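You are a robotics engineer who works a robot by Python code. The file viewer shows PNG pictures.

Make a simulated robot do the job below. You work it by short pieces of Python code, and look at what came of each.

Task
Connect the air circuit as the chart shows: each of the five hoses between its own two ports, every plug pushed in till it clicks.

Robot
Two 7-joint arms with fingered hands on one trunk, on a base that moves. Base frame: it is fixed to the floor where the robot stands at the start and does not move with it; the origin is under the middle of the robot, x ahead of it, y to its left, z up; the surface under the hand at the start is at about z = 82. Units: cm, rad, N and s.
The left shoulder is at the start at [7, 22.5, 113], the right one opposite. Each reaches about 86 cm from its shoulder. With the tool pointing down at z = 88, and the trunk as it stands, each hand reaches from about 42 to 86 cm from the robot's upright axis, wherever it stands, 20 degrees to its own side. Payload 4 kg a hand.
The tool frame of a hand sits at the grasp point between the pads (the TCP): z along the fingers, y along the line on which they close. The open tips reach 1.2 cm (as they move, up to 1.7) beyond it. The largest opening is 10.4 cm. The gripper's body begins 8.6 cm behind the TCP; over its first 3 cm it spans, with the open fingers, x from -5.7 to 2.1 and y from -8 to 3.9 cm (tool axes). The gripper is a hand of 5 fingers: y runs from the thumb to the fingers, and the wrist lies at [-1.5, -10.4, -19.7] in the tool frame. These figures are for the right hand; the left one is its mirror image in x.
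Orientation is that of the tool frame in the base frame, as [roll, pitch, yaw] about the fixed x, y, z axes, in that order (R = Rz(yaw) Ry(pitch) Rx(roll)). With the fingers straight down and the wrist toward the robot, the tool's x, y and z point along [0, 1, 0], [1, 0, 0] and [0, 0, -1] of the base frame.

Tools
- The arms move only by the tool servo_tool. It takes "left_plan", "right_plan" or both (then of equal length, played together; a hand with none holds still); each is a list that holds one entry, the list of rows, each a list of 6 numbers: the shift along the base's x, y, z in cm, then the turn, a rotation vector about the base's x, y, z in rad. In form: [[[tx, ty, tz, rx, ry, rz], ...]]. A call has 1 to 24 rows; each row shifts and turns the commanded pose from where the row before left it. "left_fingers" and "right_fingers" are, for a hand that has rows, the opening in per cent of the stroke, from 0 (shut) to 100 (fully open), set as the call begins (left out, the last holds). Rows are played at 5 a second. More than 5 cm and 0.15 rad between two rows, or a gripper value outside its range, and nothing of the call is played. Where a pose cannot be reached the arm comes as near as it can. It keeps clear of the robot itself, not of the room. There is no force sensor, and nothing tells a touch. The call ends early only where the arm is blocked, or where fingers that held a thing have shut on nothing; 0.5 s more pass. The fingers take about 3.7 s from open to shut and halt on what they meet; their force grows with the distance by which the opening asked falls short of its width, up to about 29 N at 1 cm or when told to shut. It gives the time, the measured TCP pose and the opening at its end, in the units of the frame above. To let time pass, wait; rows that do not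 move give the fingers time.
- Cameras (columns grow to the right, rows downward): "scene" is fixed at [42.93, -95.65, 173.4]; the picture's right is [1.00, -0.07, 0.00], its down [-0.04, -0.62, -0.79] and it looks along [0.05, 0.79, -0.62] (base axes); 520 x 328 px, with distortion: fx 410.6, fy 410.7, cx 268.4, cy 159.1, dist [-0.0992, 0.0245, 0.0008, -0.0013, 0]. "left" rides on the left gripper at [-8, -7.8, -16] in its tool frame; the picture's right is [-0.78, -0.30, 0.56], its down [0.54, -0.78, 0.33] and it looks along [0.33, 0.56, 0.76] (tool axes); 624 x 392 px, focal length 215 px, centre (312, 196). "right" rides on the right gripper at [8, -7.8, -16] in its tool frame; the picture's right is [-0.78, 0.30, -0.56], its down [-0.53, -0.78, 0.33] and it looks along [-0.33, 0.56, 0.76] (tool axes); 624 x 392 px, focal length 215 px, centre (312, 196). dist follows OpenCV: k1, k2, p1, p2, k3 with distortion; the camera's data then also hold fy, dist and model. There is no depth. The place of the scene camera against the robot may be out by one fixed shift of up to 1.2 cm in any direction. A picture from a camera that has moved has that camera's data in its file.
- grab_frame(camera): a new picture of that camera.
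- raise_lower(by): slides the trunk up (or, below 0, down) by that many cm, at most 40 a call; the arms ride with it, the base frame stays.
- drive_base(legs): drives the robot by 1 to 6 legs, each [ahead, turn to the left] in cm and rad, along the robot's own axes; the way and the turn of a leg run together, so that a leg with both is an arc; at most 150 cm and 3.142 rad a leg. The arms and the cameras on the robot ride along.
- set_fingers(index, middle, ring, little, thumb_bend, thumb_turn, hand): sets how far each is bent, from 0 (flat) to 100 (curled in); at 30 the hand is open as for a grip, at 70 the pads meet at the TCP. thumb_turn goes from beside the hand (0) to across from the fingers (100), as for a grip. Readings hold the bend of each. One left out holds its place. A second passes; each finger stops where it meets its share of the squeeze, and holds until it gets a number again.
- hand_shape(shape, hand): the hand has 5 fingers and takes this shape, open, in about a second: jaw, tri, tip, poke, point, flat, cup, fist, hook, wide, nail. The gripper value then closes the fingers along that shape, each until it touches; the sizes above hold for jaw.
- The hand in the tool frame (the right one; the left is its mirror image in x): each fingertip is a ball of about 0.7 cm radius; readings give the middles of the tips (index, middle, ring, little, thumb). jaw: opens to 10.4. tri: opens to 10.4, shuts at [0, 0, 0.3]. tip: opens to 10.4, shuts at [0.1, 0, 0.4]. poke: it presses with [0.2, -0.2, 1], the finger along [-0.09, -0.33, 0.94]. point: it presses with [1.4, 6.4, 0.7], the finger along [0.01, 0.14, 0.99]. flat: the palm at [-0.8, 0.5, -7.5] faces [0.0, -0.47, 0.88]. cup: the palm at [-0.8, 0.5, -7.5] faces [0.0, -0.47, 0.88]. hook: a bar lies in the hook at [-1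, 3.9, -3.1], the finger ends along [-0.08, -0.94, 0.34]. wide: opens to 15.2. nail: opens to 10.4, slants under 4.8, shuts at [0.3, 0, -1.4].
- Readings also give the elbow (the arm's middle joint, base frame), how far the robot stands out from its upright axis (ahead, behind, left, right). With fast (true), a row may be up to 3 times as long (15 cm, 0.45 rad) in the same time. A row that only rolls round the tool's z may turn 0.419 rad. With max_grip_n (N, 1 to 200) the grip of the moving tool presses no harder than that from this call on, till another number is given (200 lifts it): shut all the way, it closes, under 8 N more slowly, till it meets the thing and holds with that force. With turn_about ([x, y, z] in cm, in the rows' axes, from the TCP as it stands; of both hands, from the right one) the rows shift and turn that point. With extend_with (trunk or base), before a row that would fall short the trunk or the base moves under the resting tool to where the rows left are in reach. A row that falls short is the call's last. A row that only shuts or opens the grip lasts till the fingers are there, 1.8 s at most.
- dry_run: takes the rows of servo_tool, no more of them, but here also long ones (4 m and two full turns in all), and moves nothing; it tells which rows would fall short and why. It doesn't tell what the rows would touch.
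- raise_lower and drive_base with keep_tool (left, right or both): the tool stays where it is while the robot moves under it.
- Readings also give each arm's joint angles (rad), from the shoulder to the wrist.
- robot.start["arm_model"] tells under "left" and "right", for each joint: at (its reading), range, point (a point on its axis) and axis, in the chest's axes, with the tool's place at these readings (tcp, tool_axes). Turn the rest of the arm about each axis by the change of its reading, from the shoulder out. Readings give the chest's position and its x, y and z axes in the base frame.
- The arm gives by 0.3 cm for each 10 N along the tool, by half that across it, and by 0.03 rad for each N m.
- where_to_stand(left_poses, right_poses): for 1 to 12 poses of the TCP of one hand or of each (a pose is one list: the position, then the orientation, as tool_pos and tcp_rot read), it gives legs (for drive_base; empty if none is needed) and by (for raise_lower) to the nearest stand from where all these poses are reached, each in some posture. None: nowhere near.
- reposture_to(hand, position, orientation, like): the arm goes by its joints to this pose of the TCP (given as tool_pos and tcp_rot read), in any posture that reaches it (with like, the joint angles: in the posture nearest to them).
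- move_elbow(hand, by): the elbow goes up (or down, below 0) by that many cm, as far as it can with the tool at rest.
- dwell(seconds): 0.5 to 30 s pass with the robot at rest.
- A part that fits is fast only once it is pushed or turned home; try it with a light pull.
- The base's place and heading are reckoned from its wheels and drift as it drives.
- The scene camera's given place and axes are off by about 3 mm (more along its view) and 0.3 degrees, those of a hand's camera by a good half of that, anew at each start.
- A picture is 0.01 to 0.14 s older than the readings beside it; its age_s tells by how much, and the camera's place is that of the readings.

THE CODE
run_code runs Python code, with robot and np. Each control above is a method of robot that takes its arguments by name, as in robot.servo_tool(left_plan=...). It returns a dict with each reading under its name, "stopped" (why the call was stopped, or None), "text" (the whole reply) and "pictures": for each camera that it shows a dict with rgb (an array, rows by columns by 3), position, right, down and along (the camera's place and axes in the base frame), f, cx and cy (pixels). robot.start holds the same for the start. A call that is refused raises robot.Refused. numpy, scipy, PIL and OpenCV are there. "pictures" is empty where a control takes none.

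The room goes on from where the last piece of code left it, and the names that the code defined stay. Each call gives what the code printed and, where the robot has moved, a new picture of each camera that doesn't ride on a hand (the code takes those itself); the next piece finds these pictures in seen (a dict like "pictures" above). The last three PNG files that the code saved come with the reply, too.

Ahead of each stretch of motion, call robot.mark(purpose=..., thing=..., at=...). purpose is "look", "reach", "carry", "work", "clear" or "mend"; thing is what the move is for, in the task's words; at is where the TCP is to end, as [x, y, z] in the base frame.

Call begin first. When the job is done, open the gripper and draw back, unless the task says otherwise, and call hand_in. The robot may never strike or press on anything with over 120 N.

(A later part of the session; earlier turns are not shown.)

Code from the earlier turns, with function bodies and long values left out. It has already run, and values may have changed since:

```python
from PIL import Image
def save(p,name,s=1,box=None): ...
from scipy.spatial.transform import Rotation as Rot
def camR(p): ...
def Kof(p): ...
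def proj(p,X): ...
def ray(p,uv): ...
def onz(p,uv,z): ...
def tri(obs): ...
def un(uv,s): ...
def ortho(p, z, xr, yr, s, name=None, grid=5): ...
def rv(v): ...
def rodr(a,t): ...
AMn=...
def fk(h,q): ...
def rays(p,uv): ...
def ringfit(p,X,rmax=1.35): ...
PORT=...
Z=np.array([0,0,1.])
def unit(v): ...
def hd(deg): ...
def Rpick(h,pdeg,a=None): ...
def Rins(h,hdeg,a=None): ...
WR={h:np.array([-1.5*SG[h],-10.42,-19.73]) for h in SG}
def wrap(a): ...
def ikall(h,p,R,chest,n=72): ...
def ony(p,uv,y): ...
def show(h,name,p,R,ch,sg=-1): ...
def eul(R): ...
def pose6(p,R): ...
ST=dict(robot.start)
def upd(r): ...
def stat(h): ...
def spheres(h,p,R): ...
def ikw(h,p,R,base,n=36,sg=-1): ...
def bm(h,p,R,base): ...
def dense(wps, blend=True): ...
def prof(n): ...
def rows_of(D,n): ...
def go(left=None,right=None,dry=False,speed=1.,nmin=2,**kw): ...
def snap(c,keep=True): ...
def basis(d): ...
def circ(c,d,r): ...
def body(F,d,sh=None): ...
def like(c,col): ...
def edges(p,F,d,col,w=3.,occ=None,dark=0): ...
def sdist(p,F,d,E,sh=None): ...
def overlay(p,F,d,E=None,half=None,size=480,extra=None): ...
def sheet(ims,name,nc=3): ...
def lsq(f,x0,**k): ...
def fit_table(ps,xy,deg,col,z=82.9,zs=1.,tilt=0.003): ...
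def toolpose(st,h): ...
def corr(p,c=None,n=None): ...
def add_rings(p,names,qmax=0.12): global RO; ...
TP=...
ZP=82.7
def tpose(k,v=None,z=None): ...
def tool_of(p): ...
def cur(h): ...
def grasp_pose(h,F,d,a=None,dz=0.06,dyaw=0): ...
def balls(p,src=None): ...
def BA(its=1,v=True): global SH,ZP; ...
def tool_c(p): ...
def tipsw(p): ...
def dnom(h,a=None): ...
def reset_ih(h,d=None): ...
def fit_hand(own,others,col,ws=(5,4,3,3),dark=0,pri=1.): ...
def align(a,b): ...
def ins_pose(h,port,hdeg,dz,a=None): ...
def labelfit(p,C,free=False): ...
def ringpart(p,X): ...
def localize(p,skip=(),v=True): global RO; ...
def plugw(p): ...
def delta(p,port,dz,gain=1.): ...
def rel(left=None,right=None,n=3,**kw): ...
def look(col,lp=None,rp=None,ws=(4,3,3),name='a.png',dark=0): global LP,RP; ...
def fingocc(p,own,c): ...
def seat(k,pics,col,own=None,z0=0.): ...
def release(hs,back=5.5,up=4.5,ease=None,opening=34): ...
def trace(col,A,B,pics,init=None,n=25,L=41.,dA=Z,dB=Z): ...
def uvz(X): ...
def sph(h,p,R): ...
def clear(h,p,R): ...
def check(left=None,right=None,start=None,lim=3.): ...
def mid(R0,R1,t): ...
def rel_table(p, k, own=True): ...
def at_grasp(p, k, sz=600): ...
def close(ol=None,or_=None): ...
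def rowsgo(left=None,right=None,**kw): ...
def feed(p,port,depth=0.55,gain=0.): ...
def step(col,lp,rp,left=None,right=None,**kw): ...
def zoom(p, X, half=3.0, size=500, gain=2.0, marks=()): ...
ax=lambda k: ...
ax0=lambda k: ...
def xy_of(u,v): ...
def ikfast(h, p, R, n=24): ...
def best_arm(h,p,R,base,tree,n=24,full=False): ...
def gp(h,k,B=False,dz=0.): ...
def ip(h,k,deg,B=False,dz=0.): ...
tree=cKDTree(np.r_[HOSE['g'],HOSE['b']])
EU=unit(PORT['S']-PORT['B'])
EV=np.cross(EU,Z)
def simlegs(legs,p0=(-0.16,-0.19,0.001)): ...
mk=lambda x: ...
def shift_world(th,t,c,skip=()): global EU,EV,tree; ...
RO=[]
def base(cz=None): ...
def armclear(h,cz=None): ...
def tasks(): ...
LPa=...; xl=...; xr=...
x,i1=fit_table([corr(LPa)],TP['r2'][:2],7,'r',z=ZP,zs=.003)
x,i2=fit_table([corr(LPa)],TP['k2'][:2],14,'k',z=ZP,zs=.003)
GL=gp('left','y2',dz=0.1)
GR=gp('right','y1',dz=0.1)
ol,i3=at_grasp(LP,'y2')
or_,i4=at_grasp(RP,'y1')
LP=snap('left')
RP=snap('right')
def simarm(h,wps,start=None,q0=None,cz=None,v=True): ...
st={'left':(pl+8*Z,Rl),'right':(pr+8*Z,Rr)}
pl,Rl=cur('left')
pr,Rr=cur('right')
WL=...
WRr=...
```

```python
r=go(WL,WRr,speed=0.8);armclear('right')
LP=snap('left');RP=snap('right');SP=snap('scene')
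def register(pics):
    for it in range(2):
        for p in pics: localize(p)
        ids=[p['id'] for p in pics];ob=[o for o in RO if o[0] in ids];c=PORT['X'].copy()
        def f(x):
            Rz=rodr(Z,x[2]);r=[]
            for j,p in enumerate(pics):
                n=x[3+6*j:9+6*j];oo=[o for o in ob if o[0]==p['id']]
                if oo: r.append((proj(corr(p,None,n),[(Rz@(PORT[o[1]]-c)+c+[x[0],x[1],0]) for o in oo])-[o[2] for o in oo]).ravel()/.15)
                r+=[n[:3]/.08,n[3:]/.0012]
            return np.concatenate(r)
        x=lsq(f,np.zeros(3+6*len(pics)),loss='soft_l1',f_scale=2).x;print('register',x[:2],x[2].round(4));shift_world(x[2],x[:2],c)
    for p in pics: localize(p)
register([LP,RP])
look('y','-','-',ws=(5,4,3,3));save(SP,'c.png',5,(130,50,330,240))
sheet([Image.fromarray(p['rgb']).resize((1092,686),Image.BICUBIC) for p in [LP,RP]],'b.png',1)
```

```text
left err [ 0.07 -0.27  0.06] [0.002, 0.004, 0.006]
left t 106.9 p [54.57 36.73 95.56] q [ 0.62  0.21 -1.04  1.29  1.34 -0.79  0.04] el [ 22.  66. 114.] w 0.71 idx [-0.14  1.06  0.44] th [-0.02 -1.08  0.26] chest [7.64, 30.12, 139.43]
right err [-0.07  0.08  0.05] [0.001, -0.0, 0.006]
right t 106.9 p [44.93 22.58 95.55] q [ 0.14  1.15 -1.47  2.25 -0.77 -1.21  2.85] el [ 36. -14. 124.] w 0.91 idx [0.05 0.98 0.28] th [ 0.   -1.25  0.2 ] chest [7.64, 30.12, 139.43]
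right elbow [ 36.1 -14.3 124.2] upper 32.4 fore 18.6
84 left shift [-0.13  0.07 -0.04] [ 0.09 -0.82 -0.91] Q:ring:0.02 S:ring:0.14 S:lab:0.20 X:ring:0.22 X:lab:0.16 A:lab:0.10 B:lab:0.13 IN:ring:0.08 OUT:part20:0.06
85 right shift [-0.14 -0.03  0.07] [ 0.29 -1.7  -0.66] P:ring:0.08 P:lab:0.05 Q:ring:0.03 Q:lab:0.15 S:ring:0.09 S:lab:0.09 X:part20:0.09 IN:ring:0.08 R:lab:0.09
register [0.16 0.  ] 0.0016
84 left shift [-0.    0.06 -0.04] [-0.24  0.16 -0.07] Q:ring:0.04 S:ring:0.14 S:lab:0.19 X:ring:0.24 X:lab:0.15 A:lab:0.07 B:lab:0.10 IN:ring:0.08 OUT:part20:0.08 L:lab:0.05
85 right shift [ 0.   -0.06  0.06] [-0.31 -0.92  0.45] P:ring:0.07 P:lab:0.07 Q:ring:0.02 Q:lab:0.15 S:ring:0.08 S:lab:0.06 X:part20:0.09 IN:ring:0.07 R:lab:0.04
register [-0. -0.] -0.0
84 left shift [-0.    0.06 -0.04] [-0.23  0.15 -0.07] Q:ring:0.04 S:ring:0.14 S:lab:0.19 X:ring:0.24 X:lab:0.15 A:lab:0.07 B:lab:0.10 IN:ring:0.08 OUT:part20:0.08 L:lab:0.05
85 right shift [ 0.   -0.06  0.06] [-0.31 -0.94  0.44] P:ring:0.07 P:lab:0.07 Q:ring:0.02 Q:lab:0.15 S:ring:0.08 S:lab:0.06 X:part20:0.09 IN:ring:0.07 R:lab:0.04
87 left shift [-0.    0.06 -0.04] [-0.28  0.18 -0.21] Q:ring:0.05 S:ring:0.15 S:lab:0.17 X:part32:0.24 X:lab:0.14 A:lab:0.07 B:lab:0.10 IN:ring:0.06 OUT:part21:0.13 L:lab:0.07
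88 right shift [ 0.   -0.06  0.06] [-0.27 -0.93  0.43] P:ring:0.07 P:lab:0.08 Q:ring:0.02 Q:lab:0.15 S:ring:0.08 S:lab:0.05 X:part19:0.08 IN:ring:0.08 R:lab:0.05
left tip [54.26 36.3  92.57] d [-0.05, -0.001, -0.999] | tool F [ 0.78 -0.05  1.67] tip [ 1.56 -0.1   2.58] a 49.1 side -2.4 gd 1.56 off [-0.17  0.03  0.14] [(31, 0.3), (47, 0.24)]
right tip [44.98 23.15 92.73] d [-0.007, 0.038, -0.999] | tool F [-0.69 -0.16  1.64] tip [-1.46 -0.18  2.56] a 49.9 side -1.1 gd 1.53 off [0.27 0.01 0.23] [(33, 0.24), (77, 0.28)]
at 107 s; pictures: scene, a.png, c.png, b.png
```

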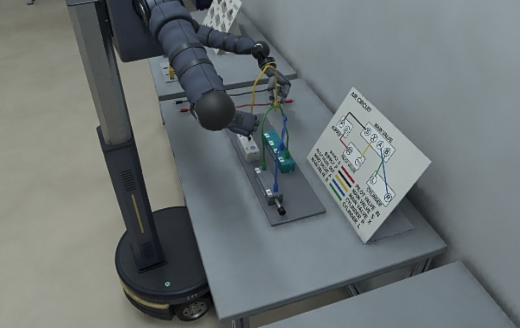

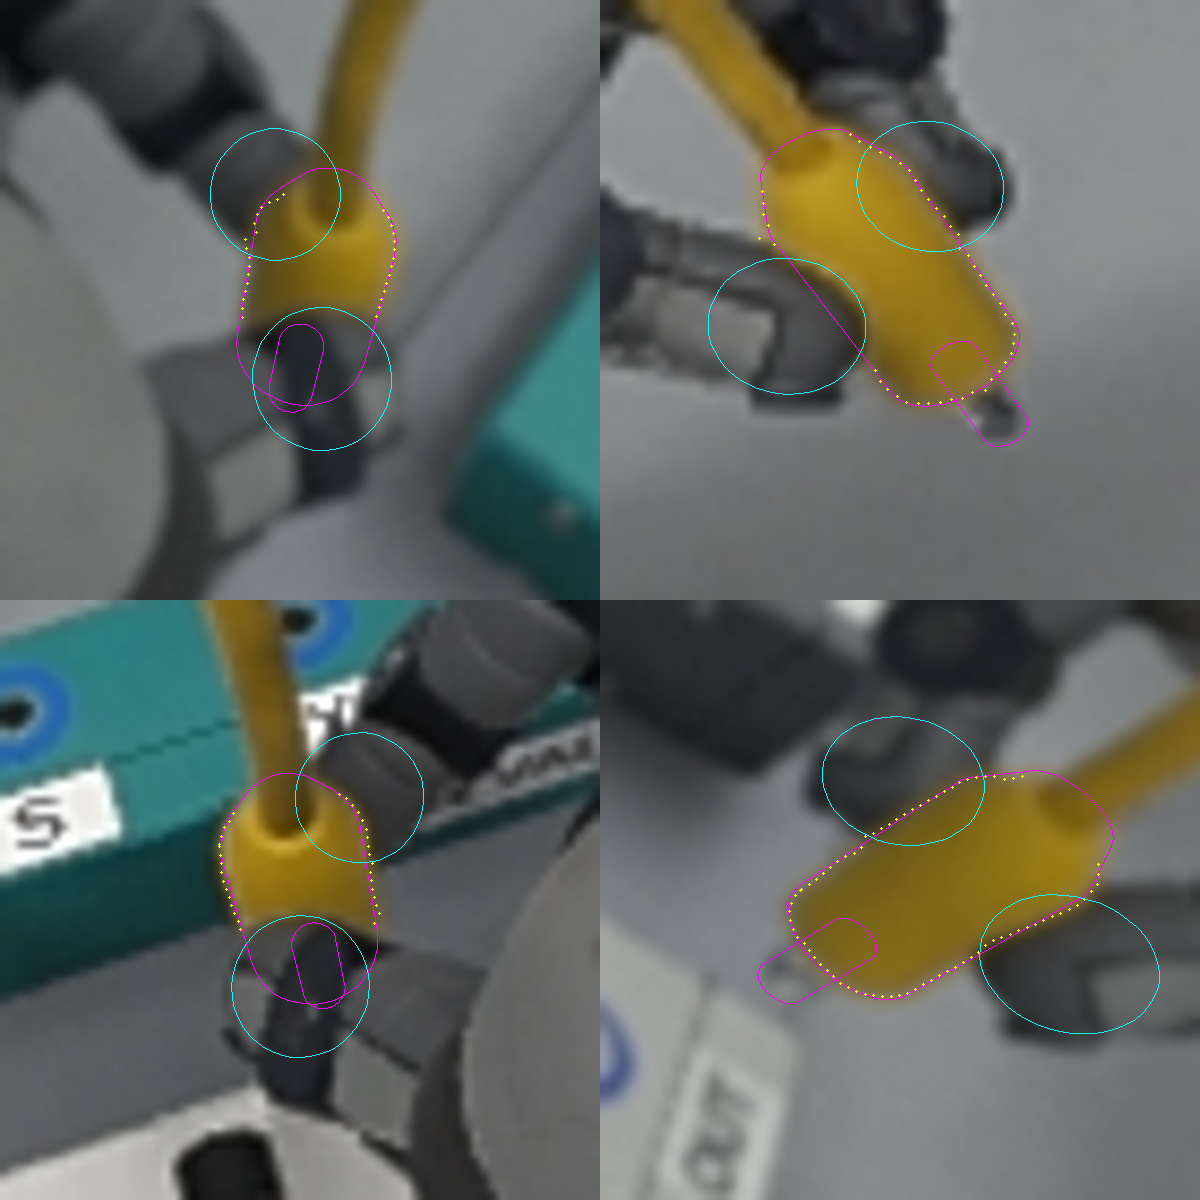

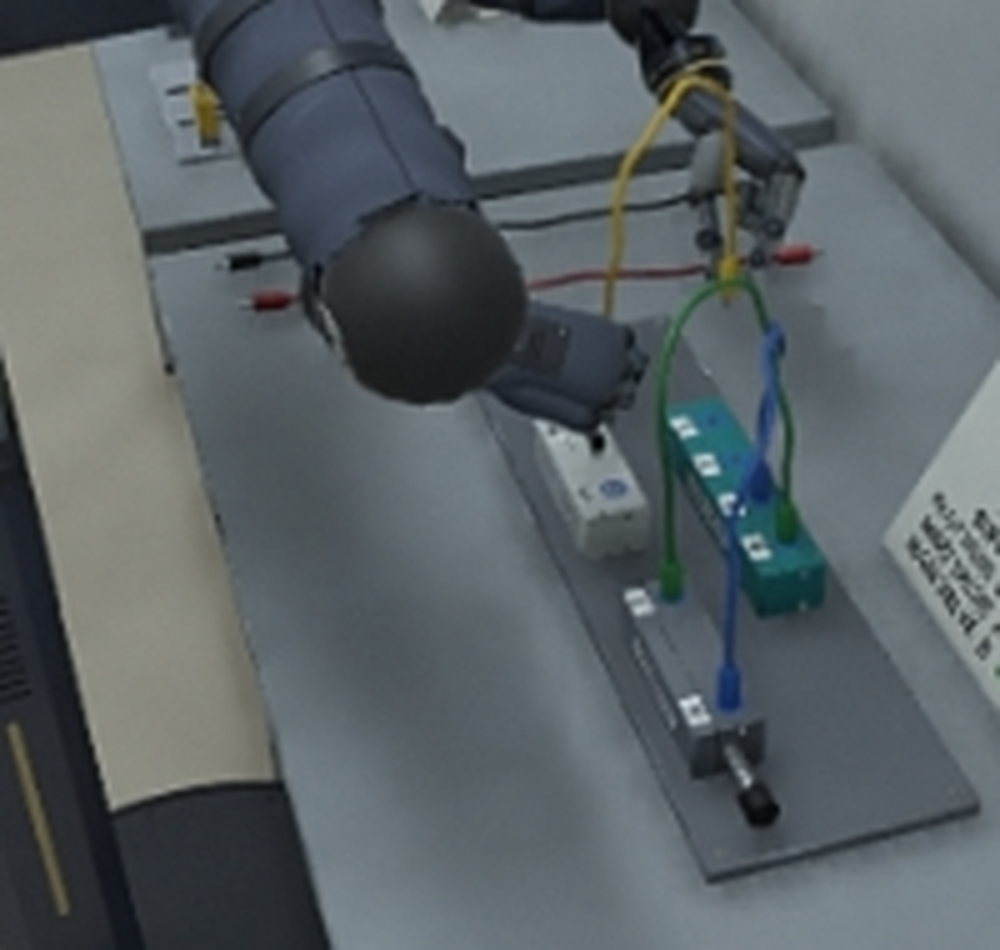

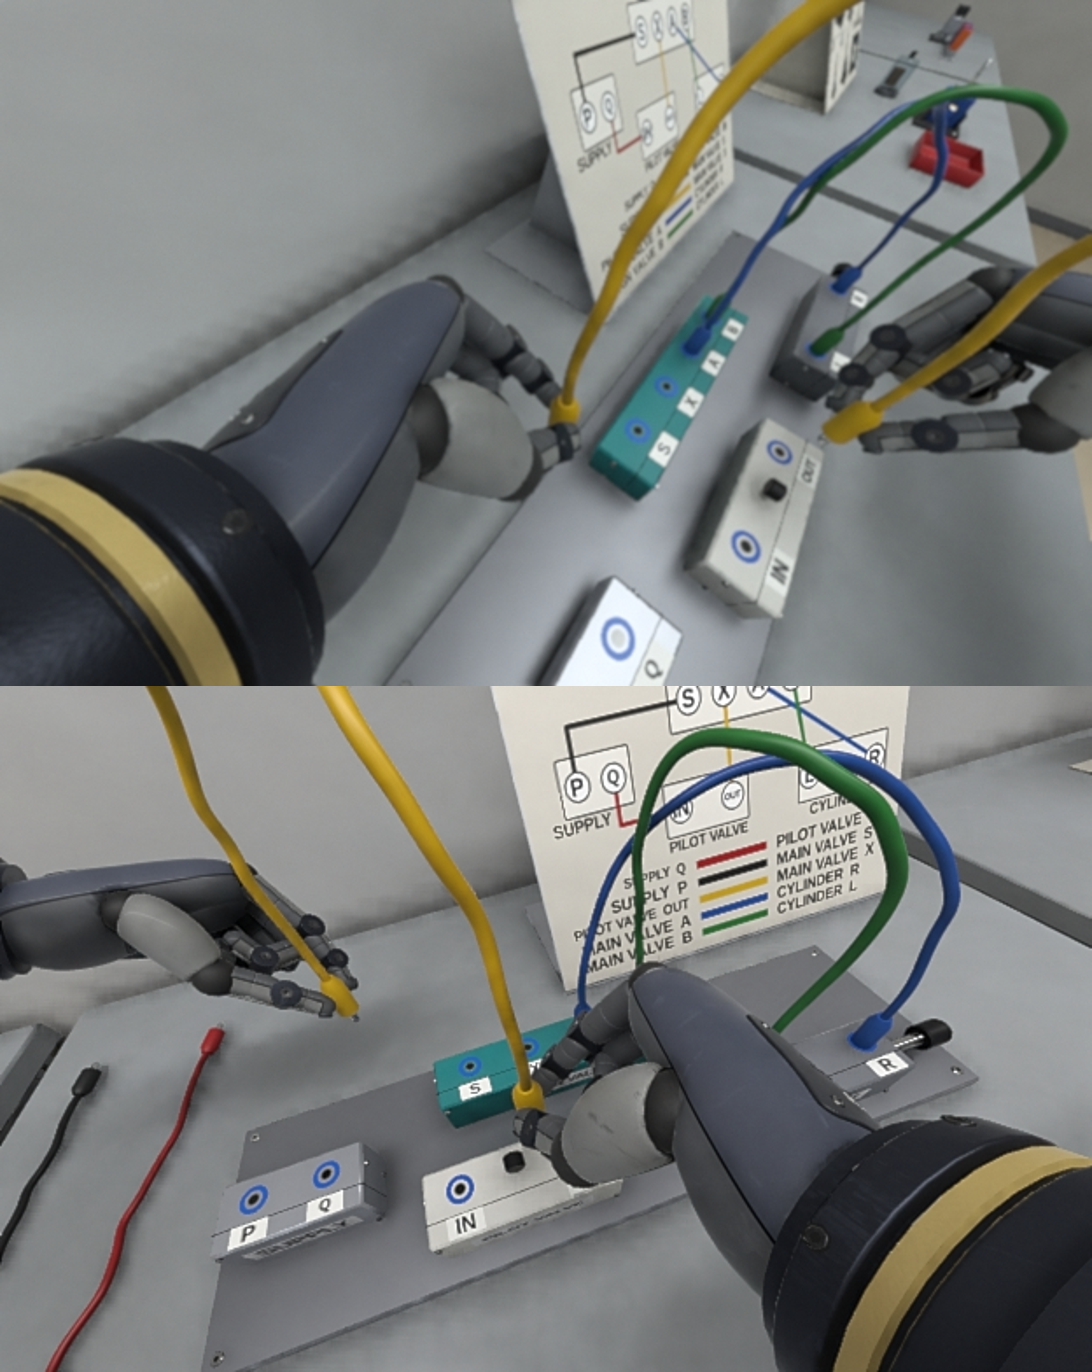

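```python
HL=ins_pose('left','X',-120,0.7);HR=ins_pose('right','OUT',66,0.7)
WL=[(HL[0]+[0,1.5,2.5],HL[1]),HL];WRr=[(HR[0]+2*Z,HR[1]),HR]
check(WL,WRr);r=go(WL+[(HL[0]-2.6*Z,HL[1])],WRr+[(HR[0]-2.6*Z,HR[1])],dry=True)
def zz(lp,rp,name='b.png',gain=1.7): sheet([zoom(p,PORT[k]+1.9*Z,2.8,size=400,gain=gain,marks=ax(k)) for k in (lp,rp) if k for p in [LP,RP]],name,4)
if 'every row' in r['text']:
    r=go(WL,WRr,speed=0.7);look('y','X','OUT',ws=(5,4,3,3));zz('X','OUT')
```

```text
clear: left box 2.4 ttip @1.00; left hose b 2.9 itip @1.00; right box 2.0 ttip @1.00
6 every row is in reach
left fingertips at the last pose, as now bent (base frame): [[55.2, 23.9, 88.1], [56.3, 28.8, 92.2], [57.0, 30.4, 91.6], [57.6, 31.5, 91.2], [53.3, 25.1, 88.0]]
right fingertips at the last pose, as now bent (base frame): [[46.2, 20.3, 88.1], [43.2, 16.5, 92.2], [42.3, 15.0, 91.7], [41.7, 13.9, 91.3], [44.2, 21.0, 88.1]]
left err [0.07 0.21 0.03] [-0.003, -0.006, -0.006]
left t 109.0 p [54.44 24.85 90.99] q [ 0.67 -0.09 -1.23  0.91  1.55 -0.68 -0.29] el [ 27.  57. 114.] w 0.71 idx [-0.14  1.06  0.44] th [-0.02 -1.08  0.26] chest [7.64, 30.08, 139.45]
right err [-0.22 -0.21 -0.06] [-0.003, -0.001, 0.001]
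right t 109.0 p [44.99 20.4  90.83] q [ 0.12  1.07 -1.5   2.1  -0.79 -1.25  2.93] el [ 36. -13. 122.] w 0.91 idx [0.05 0.98 0.28] th [ 0.17 -1.24  0.21] chest [7.64, 30.08, 139.45]
89 left shift [-0.06 -0.02  0.01] [-0.35  0.05  0.78] S:part36:0.30 S:lab:0.23 X:lab:0.07 A:lab:0.07 B:lab:0.04 OUT:part29:0.05 R:lab:0.15
90 right shift [ 0.19 -0.03  0.06] [-0.42  0.5   0.32] P:ring:0.06 P:lab:0.09 Q:ring:0.01 Q:lab:0.19 S:part36:0.05 S:lab:0.03 X:part31:0.04 X:lab:0.05 A:lab:0.03 IN:ring:0.05 R:lab:0.02
left tip [53.99 24.34 88.07] d [-0.047, -0.0, -0.999] | tool F [ 0.69 -0.13  1.69] tip [ 1.46 -0.24  2.61] a 50.4 side -5.2 gd 1.53 off [-0.2   0.02  0.16] [(32, 0.28), (44, 0.19)]
   >> X tip off [-0.14  0.15  0.78] face off [-0.09  0.15  1.98] lean 2.7
right tip [45.26 20.94 88.01] d [-0.012, 0.02, -1.0] | tool F [-0.68 -0.17  1.62] tip [-1.44 -0.22  2.55] a 50.8 side -2.3 gd 1.57 off [0.2  0.02 0.17] [(31, 0.26), (57, 0.22)]
   >> OUT tip off [-0.05 -0.2   0.72] face off [-0.04 -0.23  1.92] lean 1.3
at 109 s; pictures: scene, a.png, b.png
```

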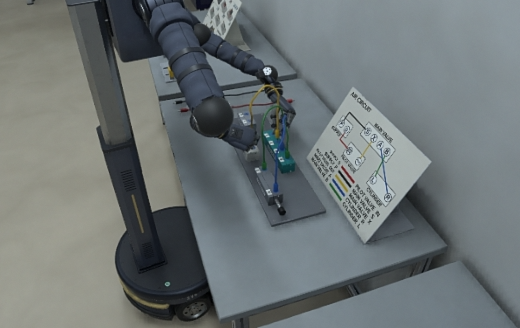

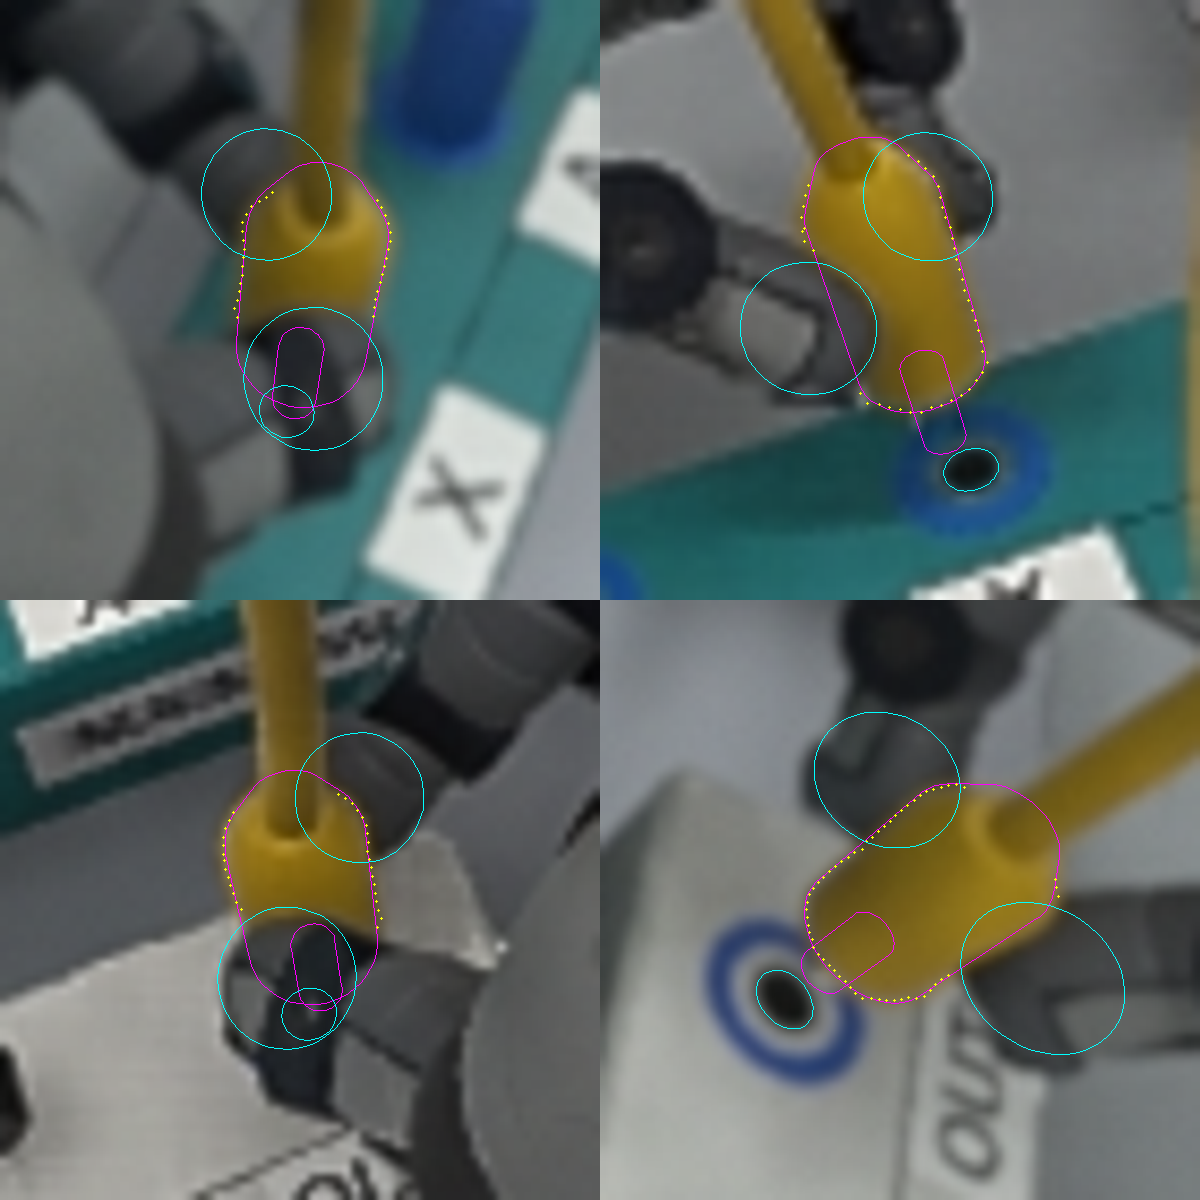

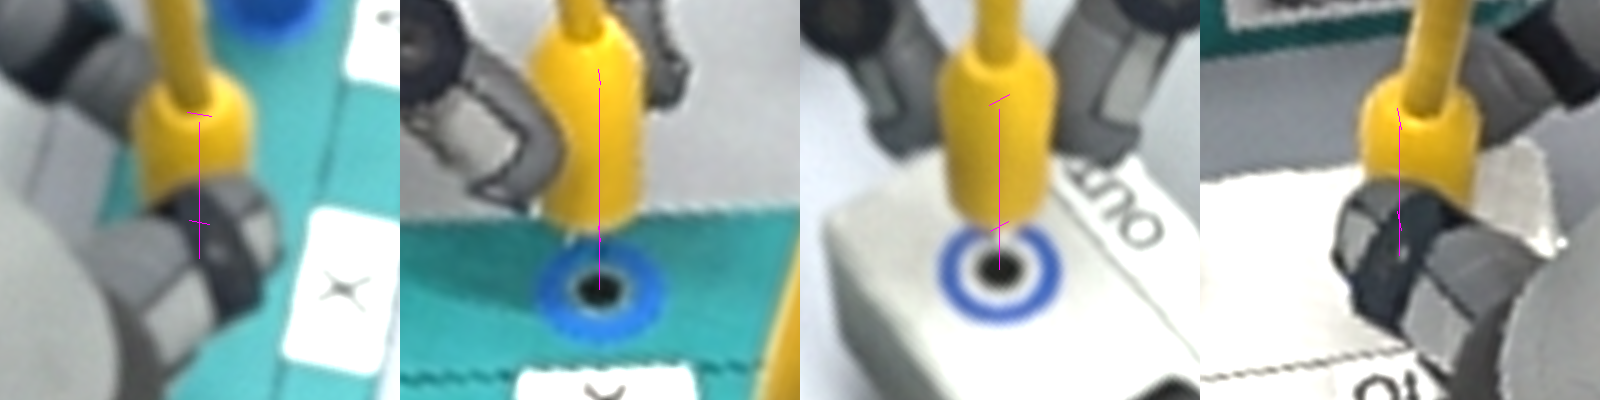

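```python
robot.mark(purpose='work',thing='yellow plugs into main valve X and pilot valve OUT',at=[54.45,24.7,88.9])
def feed(p,port,depth=0.6,gain=0.):
    x=delta(p,port,-depth,gain);w=np.array([.1,.15,.18,.19,.19,.19]);u=np.array([.65,.35,0,0,0,0])
    return [np.r_[x[:2]*u[i],x[2]*w[i],x[3:]*u[i]] for i in range(6)]
step('y','X','OUT',feed(LP,'X',.65,.7),feed(RP,'OUT',.65,0));zz('X','OUT')
```

```text
left t 110.7 p [54.55 24.73 89.63] q [ 0.72 -0.09 -1.38  0.84  1.77 -0.58 -0.42] el [ 28.  58. 115.] w 0.72 idx [-0.14  1.06  0.44] th [-0.31 -1.08  0.32] chest [7.54, 30.07, 139.4]
right t 110.7 p [45.22 20.61 89.65] q [ 0.12  1.04 -1.5   2.05 -0.8  -1.24  2.94] el [ 36. -13. 121.] w 0.91 idx [0.05 0.98 0.28] th [ 0.17 -1.24  0.21] chest [7.54, 30.07, 139.4]
91 left shift [-0.05 -0.03 -0.05] [0.25 0.41 0.58] S:part36:0.23 S:lab:0.13 X:lab:0.06 A:lab:0.07 B:lab:0.07 R:lab:0.15
92 right shift [ 0.04 -0.01 -0.03] [-0.14  0.49 -0.16] P:ring:0.06 P:lab:0.09 Q:ring:0.03 Q:lab:0.32 S:part36:0.04 S:lab:0.02 X:lab:0.05 A:lab:0.03 IN:ring:0.02 R:lab:0.05
left tip [54.08 24.15 86.68] d [-0.052, 0.005, -0.999] | tool F [ 0.59 -0.16  1.72] tip [ 1.34 -0.31  2.65] a 50.9 side -7.1 gd 1.56 off [-0.16  0.05  0.14] [(31, 0.4), (42, 0.24)]
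   >> X tip off [-0.06 -0.04 -0.61] face off [ 0.   -0.04  0.59] lean 3.0
right tip [45.31 21.4  86.67] d [-0.037, 0.081, -0.996] | tool F [-0.62 -0.24  1.77] tip [-1.33 -0.35  2.73] a 53.4 side -5.2 gd 1.67 off [0.26 0.04 0.2 ] [(32, 0.4), (58, 0.36)]
   >> OUT tip off [-0.01  0.26 -0.62] face off [0.04 0.16 0.57] lean 5.1
left cmd [ 0.05 -0.15 -1.41] moved [ 0.11 -0.12 -1.41]
right cmd [ 0.05  0.2  -1.37] moved [ 0.08  0.24 -1.26]
at 111 s; pictures: scene, a.png, b.png
```

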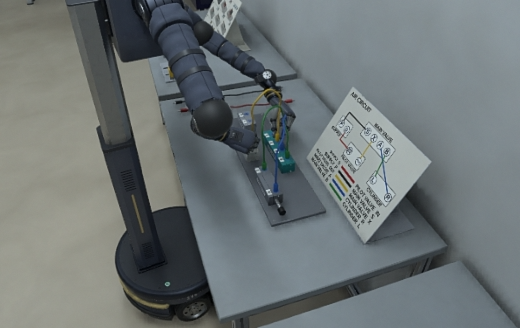

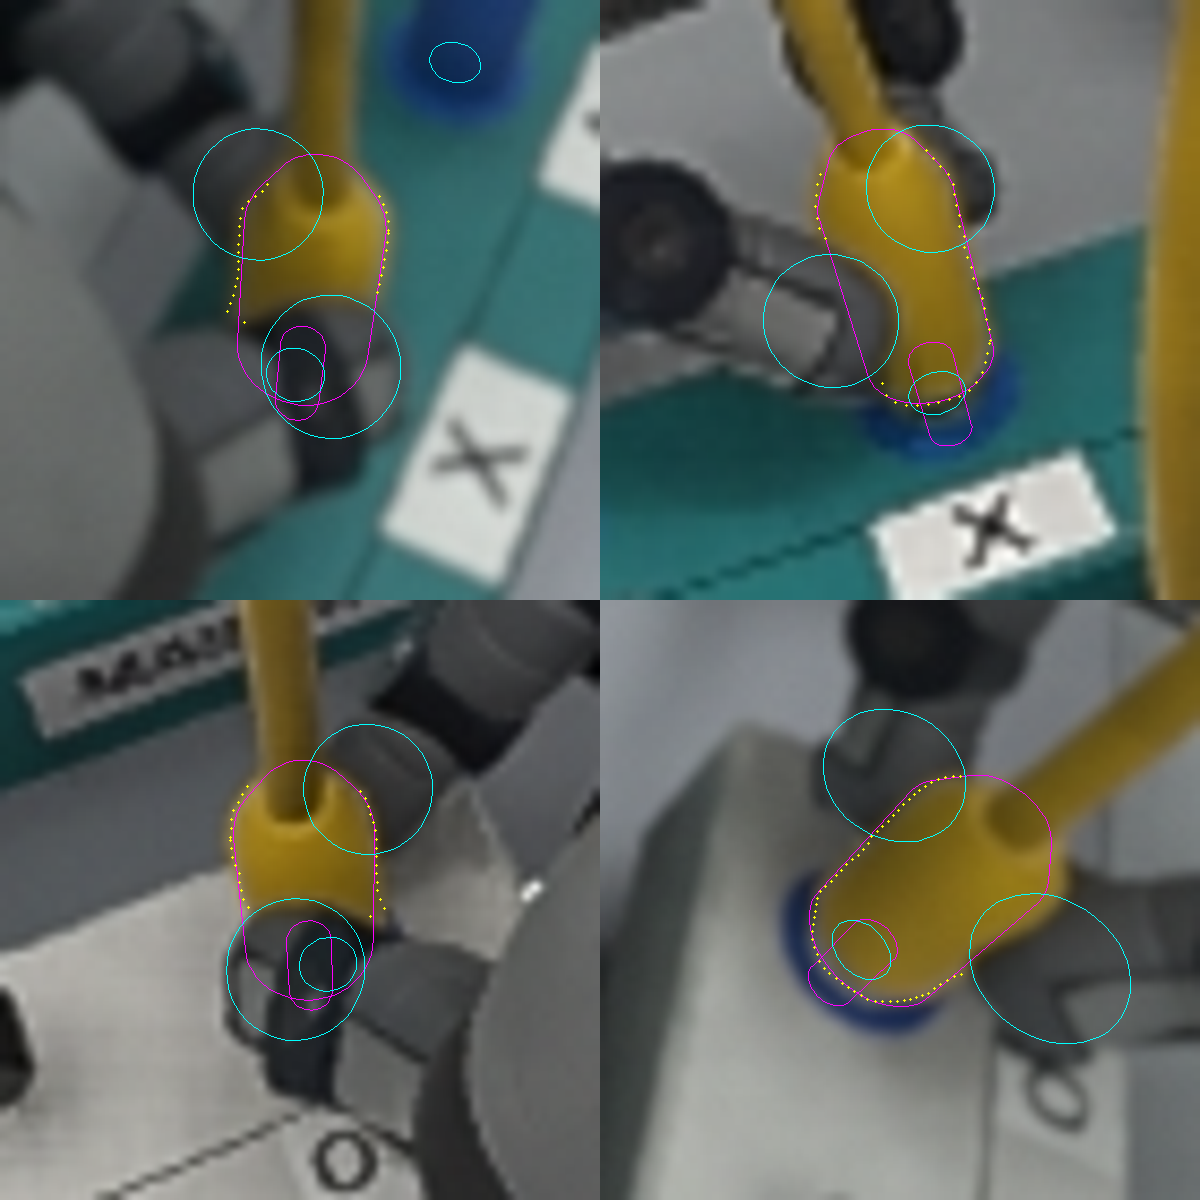

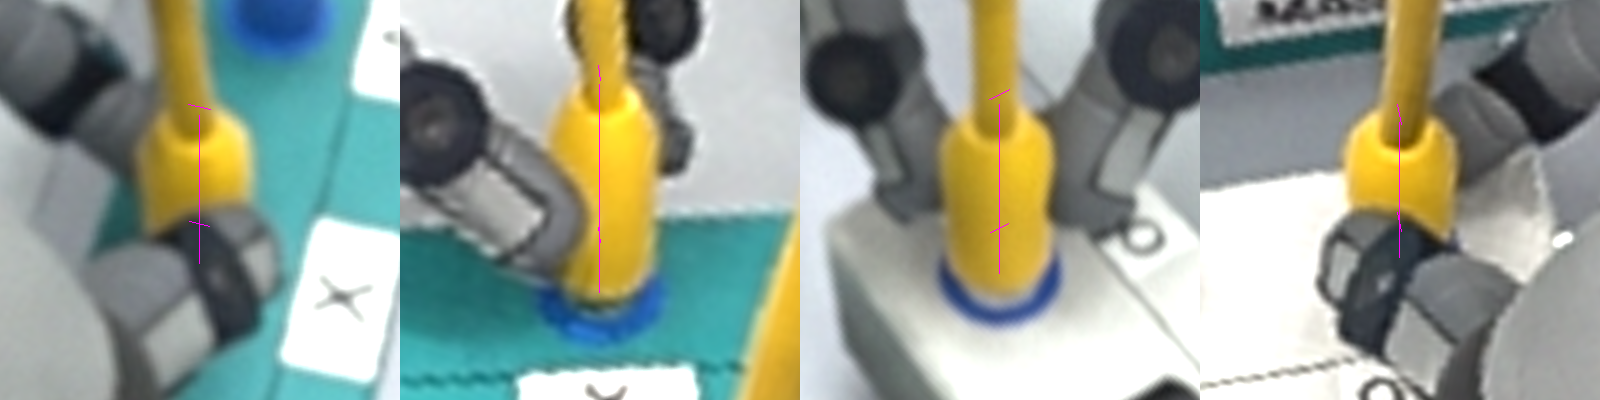

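```python
def press(p,dz,lat=0.12,n=5):
    R=tool_c(p)[1];w=R@WR[p['cam']];w=unit(np.r_[w[:2],0]);return [(w*lat*np.sign(dz)-dz*Z)/n]*n
step('y','X','OUT',press(LP,1.2),press(RP,1.1));zz('X','OUT')
```

```text
left t 112.3 p [54.38 24.72 88.91] q [ 0.73 -0.1  -1.42  0.8   1.86 -0.56 -0.48] el [ 28.  57. 115.] w 0.72 idx [-0.14  1.06  0.44] th [-0.31 -1.08  0.32] chest [7.49, 29.99, 139.43]
right t 112.3 p [45.1  20.69 88.95] q [ 0.11  1.03 -1.5   2.02 -0.82 -1.23  2.96] el [ 36. -12. 121.] w 0.97 idx [0.05 0.98 0.28] th [ 0.3  -1.2   0.19] chest [7.49, 29.99, 139.43]
93 left shift [ 0.1   0.02 -0.01] [-0.13  0.35 -0.1 ] S:part32:0.32 S:lab:0.19 X:lab:0.08 A:lab:0.01 B:lab:0.04
94 right shift [ 0.16 -0.13 -0.1 ] [-0.52 -0.4   1.2 ] P:ring:0.13 P:lab:0.03 Q:ring:0.06 Q:lab:0.45 S:part36:0.06 S:lab:0.03 X:lab:0.03 A:lab:0.05 IN:ring:0.04 R:lab:0.04
left tip [54.24 24.2  86.1 ] d [0.004, 0.018, -1.0] | tool F [ 0.56 -0.06  1.62] tip [ 1.35 -0.16  2.52] a 48.9 side -4.9 gd 1.45 off [-0.16  0.08  0.15] [(31, 0.27), (41, 0.16)]
   >> X tip off [ 0.11  0.02 -1.19] face off [ 0.1  -0.01  0.01] lean 1.1
right tip [45.28 21.42 85.99] d [-0.071, 0.098, -0.993] | tool F [-0.52 -0.27  1.74] tip [-1.23 -0.43  2.69] a 53.2 side -7.7 gd 1.63 off [0.27 0.06 0.21] [(32, 0.36), (54, 0.47)]
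   >> OUT tip off [-0.03  0.28 -1.3 ] face off [ 0.05  0.16 -0.11] lean 6.9
left cmd [-0.02  0.12 -1.2 ] moved [-0.01  0.04 -0.68]
right cmd [-0.11 -0.06 -1.1 ] moved [ 0.01 -0.07 -0.78]
at 112 s; pictures: scene, a.png, b.png
```

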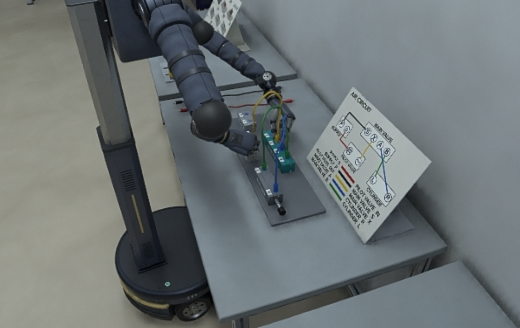

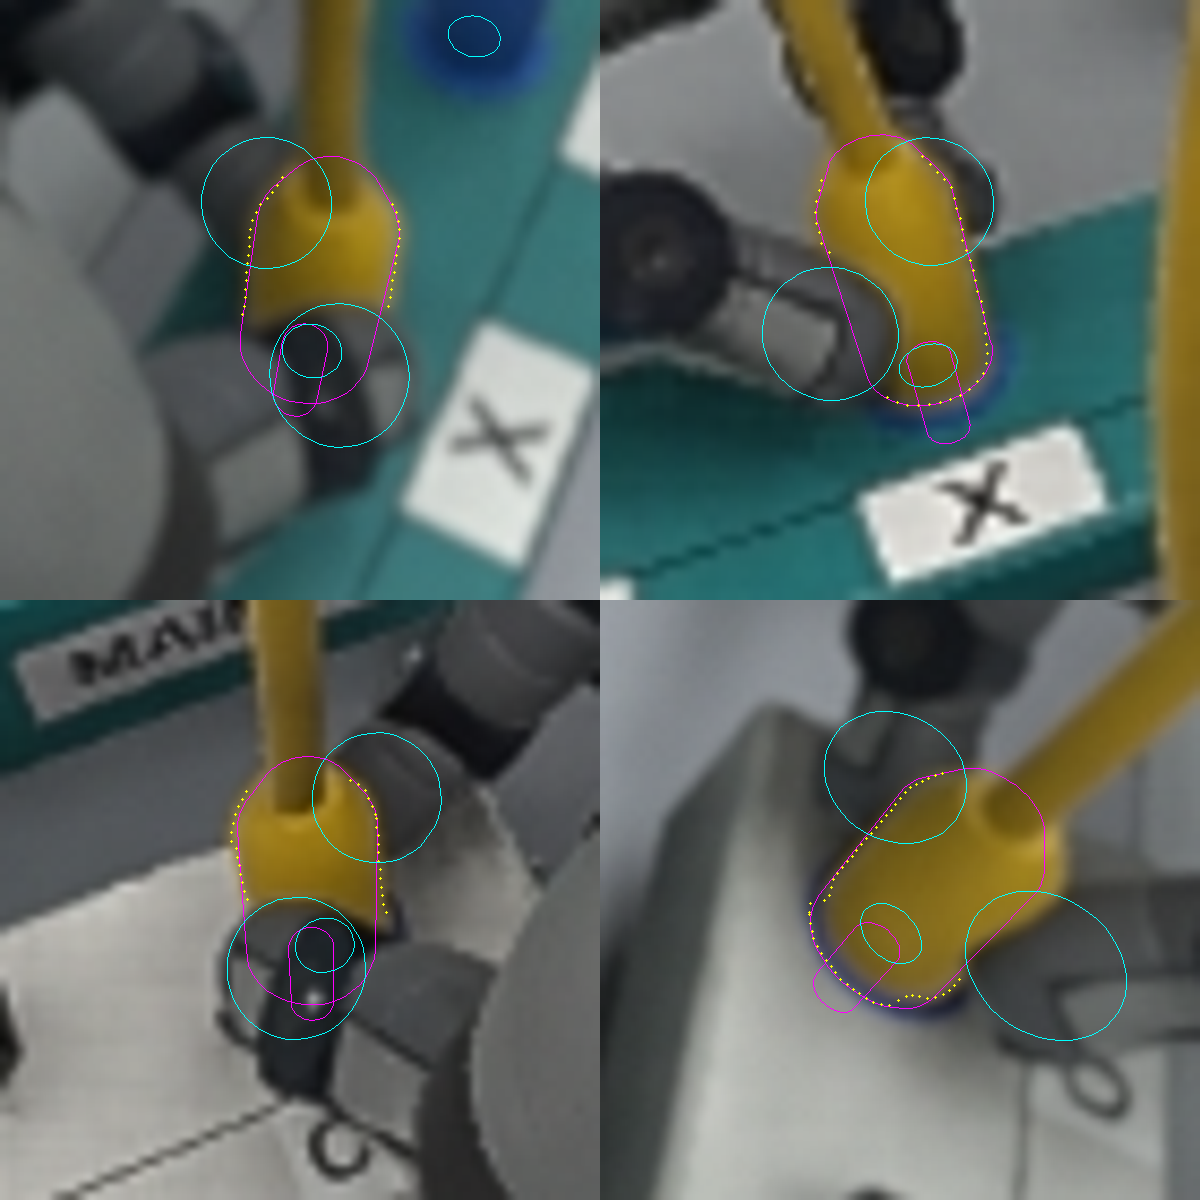

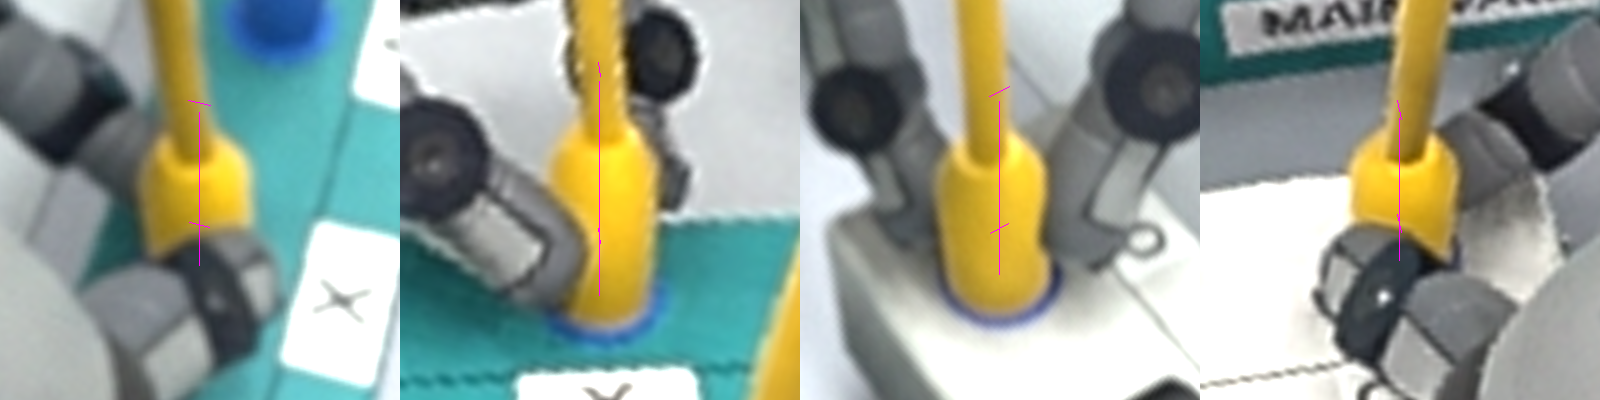

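```python
ax=lambda k:[[PORT[k],PORT[k]+4*Z]]+[[PORT[k]+z*Z-.15*e,PORT[k]+z*Z+.15*e] for z in [1.2,2.9,4.1] for e in (EU,EV)]
step('y','X','OUT',press(LP,-1.0,n=3),press(RP,-0.9,n=3));zz('X','OUT')
```

```text
left t 113.4 p [54.36 24.77 89.14] q [ 0.74 -0.09 -1.44  0.84  1.83 -0.55 -0.42] el [ 28.  58. 115.] w 0.67 idx [-0.14  1.06  0.44] th [ 0.03 -1.12  0.24] chest [7.7, 30.05, 139.36]
right t 113.4 p [45.28 20.83 89.17] q [ 0.12  1.04 -1.49  2.04 -0.8  -1.23  2.94] el [ 36. -12. 121.] w 0.85 idx [0.11 1.08 0.4 ] th [ 0.01 -1.16  0.22] chest [7.7, 30.05, 139.36]
95 left shift [ 0.03 -0.11 -0.03] [-0.29  0.41  0.78] S:part35:0.16 S:lab:0.28 X:lab:0.07 A:lab:0.02 B:lab:0.15
96 right shift [-0.01 -0.14 -0.02] [-0.13 -0.99  0.67] P:ring:0.11 P:lab:0.02 Q:ring:0.06 Q:lab:0.32 S:part36:0.01 S:lab:0.07 X:lab:0.01 A:lab:0.03 IN:ring:0.01 R:lab:0.04
left tip [54.24 24.18 86.12] d [0.021, 0.005, -1.0] | tool F [ 0.76 -0.04  1.69] tip [ 1.54 -0.11  2.6 ] a 49.2 side -3.1 gd 1.55 off [-0.2   0.07  0.18] [(34, 0.31), (41, 0.22)]
   >> X tip off [ 0.11 -0.01 -1.17] face off [ 0.08 -0.01  0.03] lean 1.2
right tip [45.27 21.41 85.96] d [-0.058, 0.082, -0.995] | tool F [-0.81 -0.23  1.93] tip [-1.53 -0.35  2.88] a 53.1 side -6.0 gd 1.83 off [ 0.22 -0.    0.16] [(32, 0.41), (40, 0.58)]
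   >> OUT tip off [-0.04  0.26 -1.33] face off [ 0.03  0.16 -0.14] lean 5.8
left cmd [ 0.02 -0.12  1.  ] moved [-0.08 -0.09  0.2 ]
right cmd [0.11 0.06 0.9 ] moved [0.   0.12 0.31]
at 114 s; pictures: scene, a.png, b.png
```

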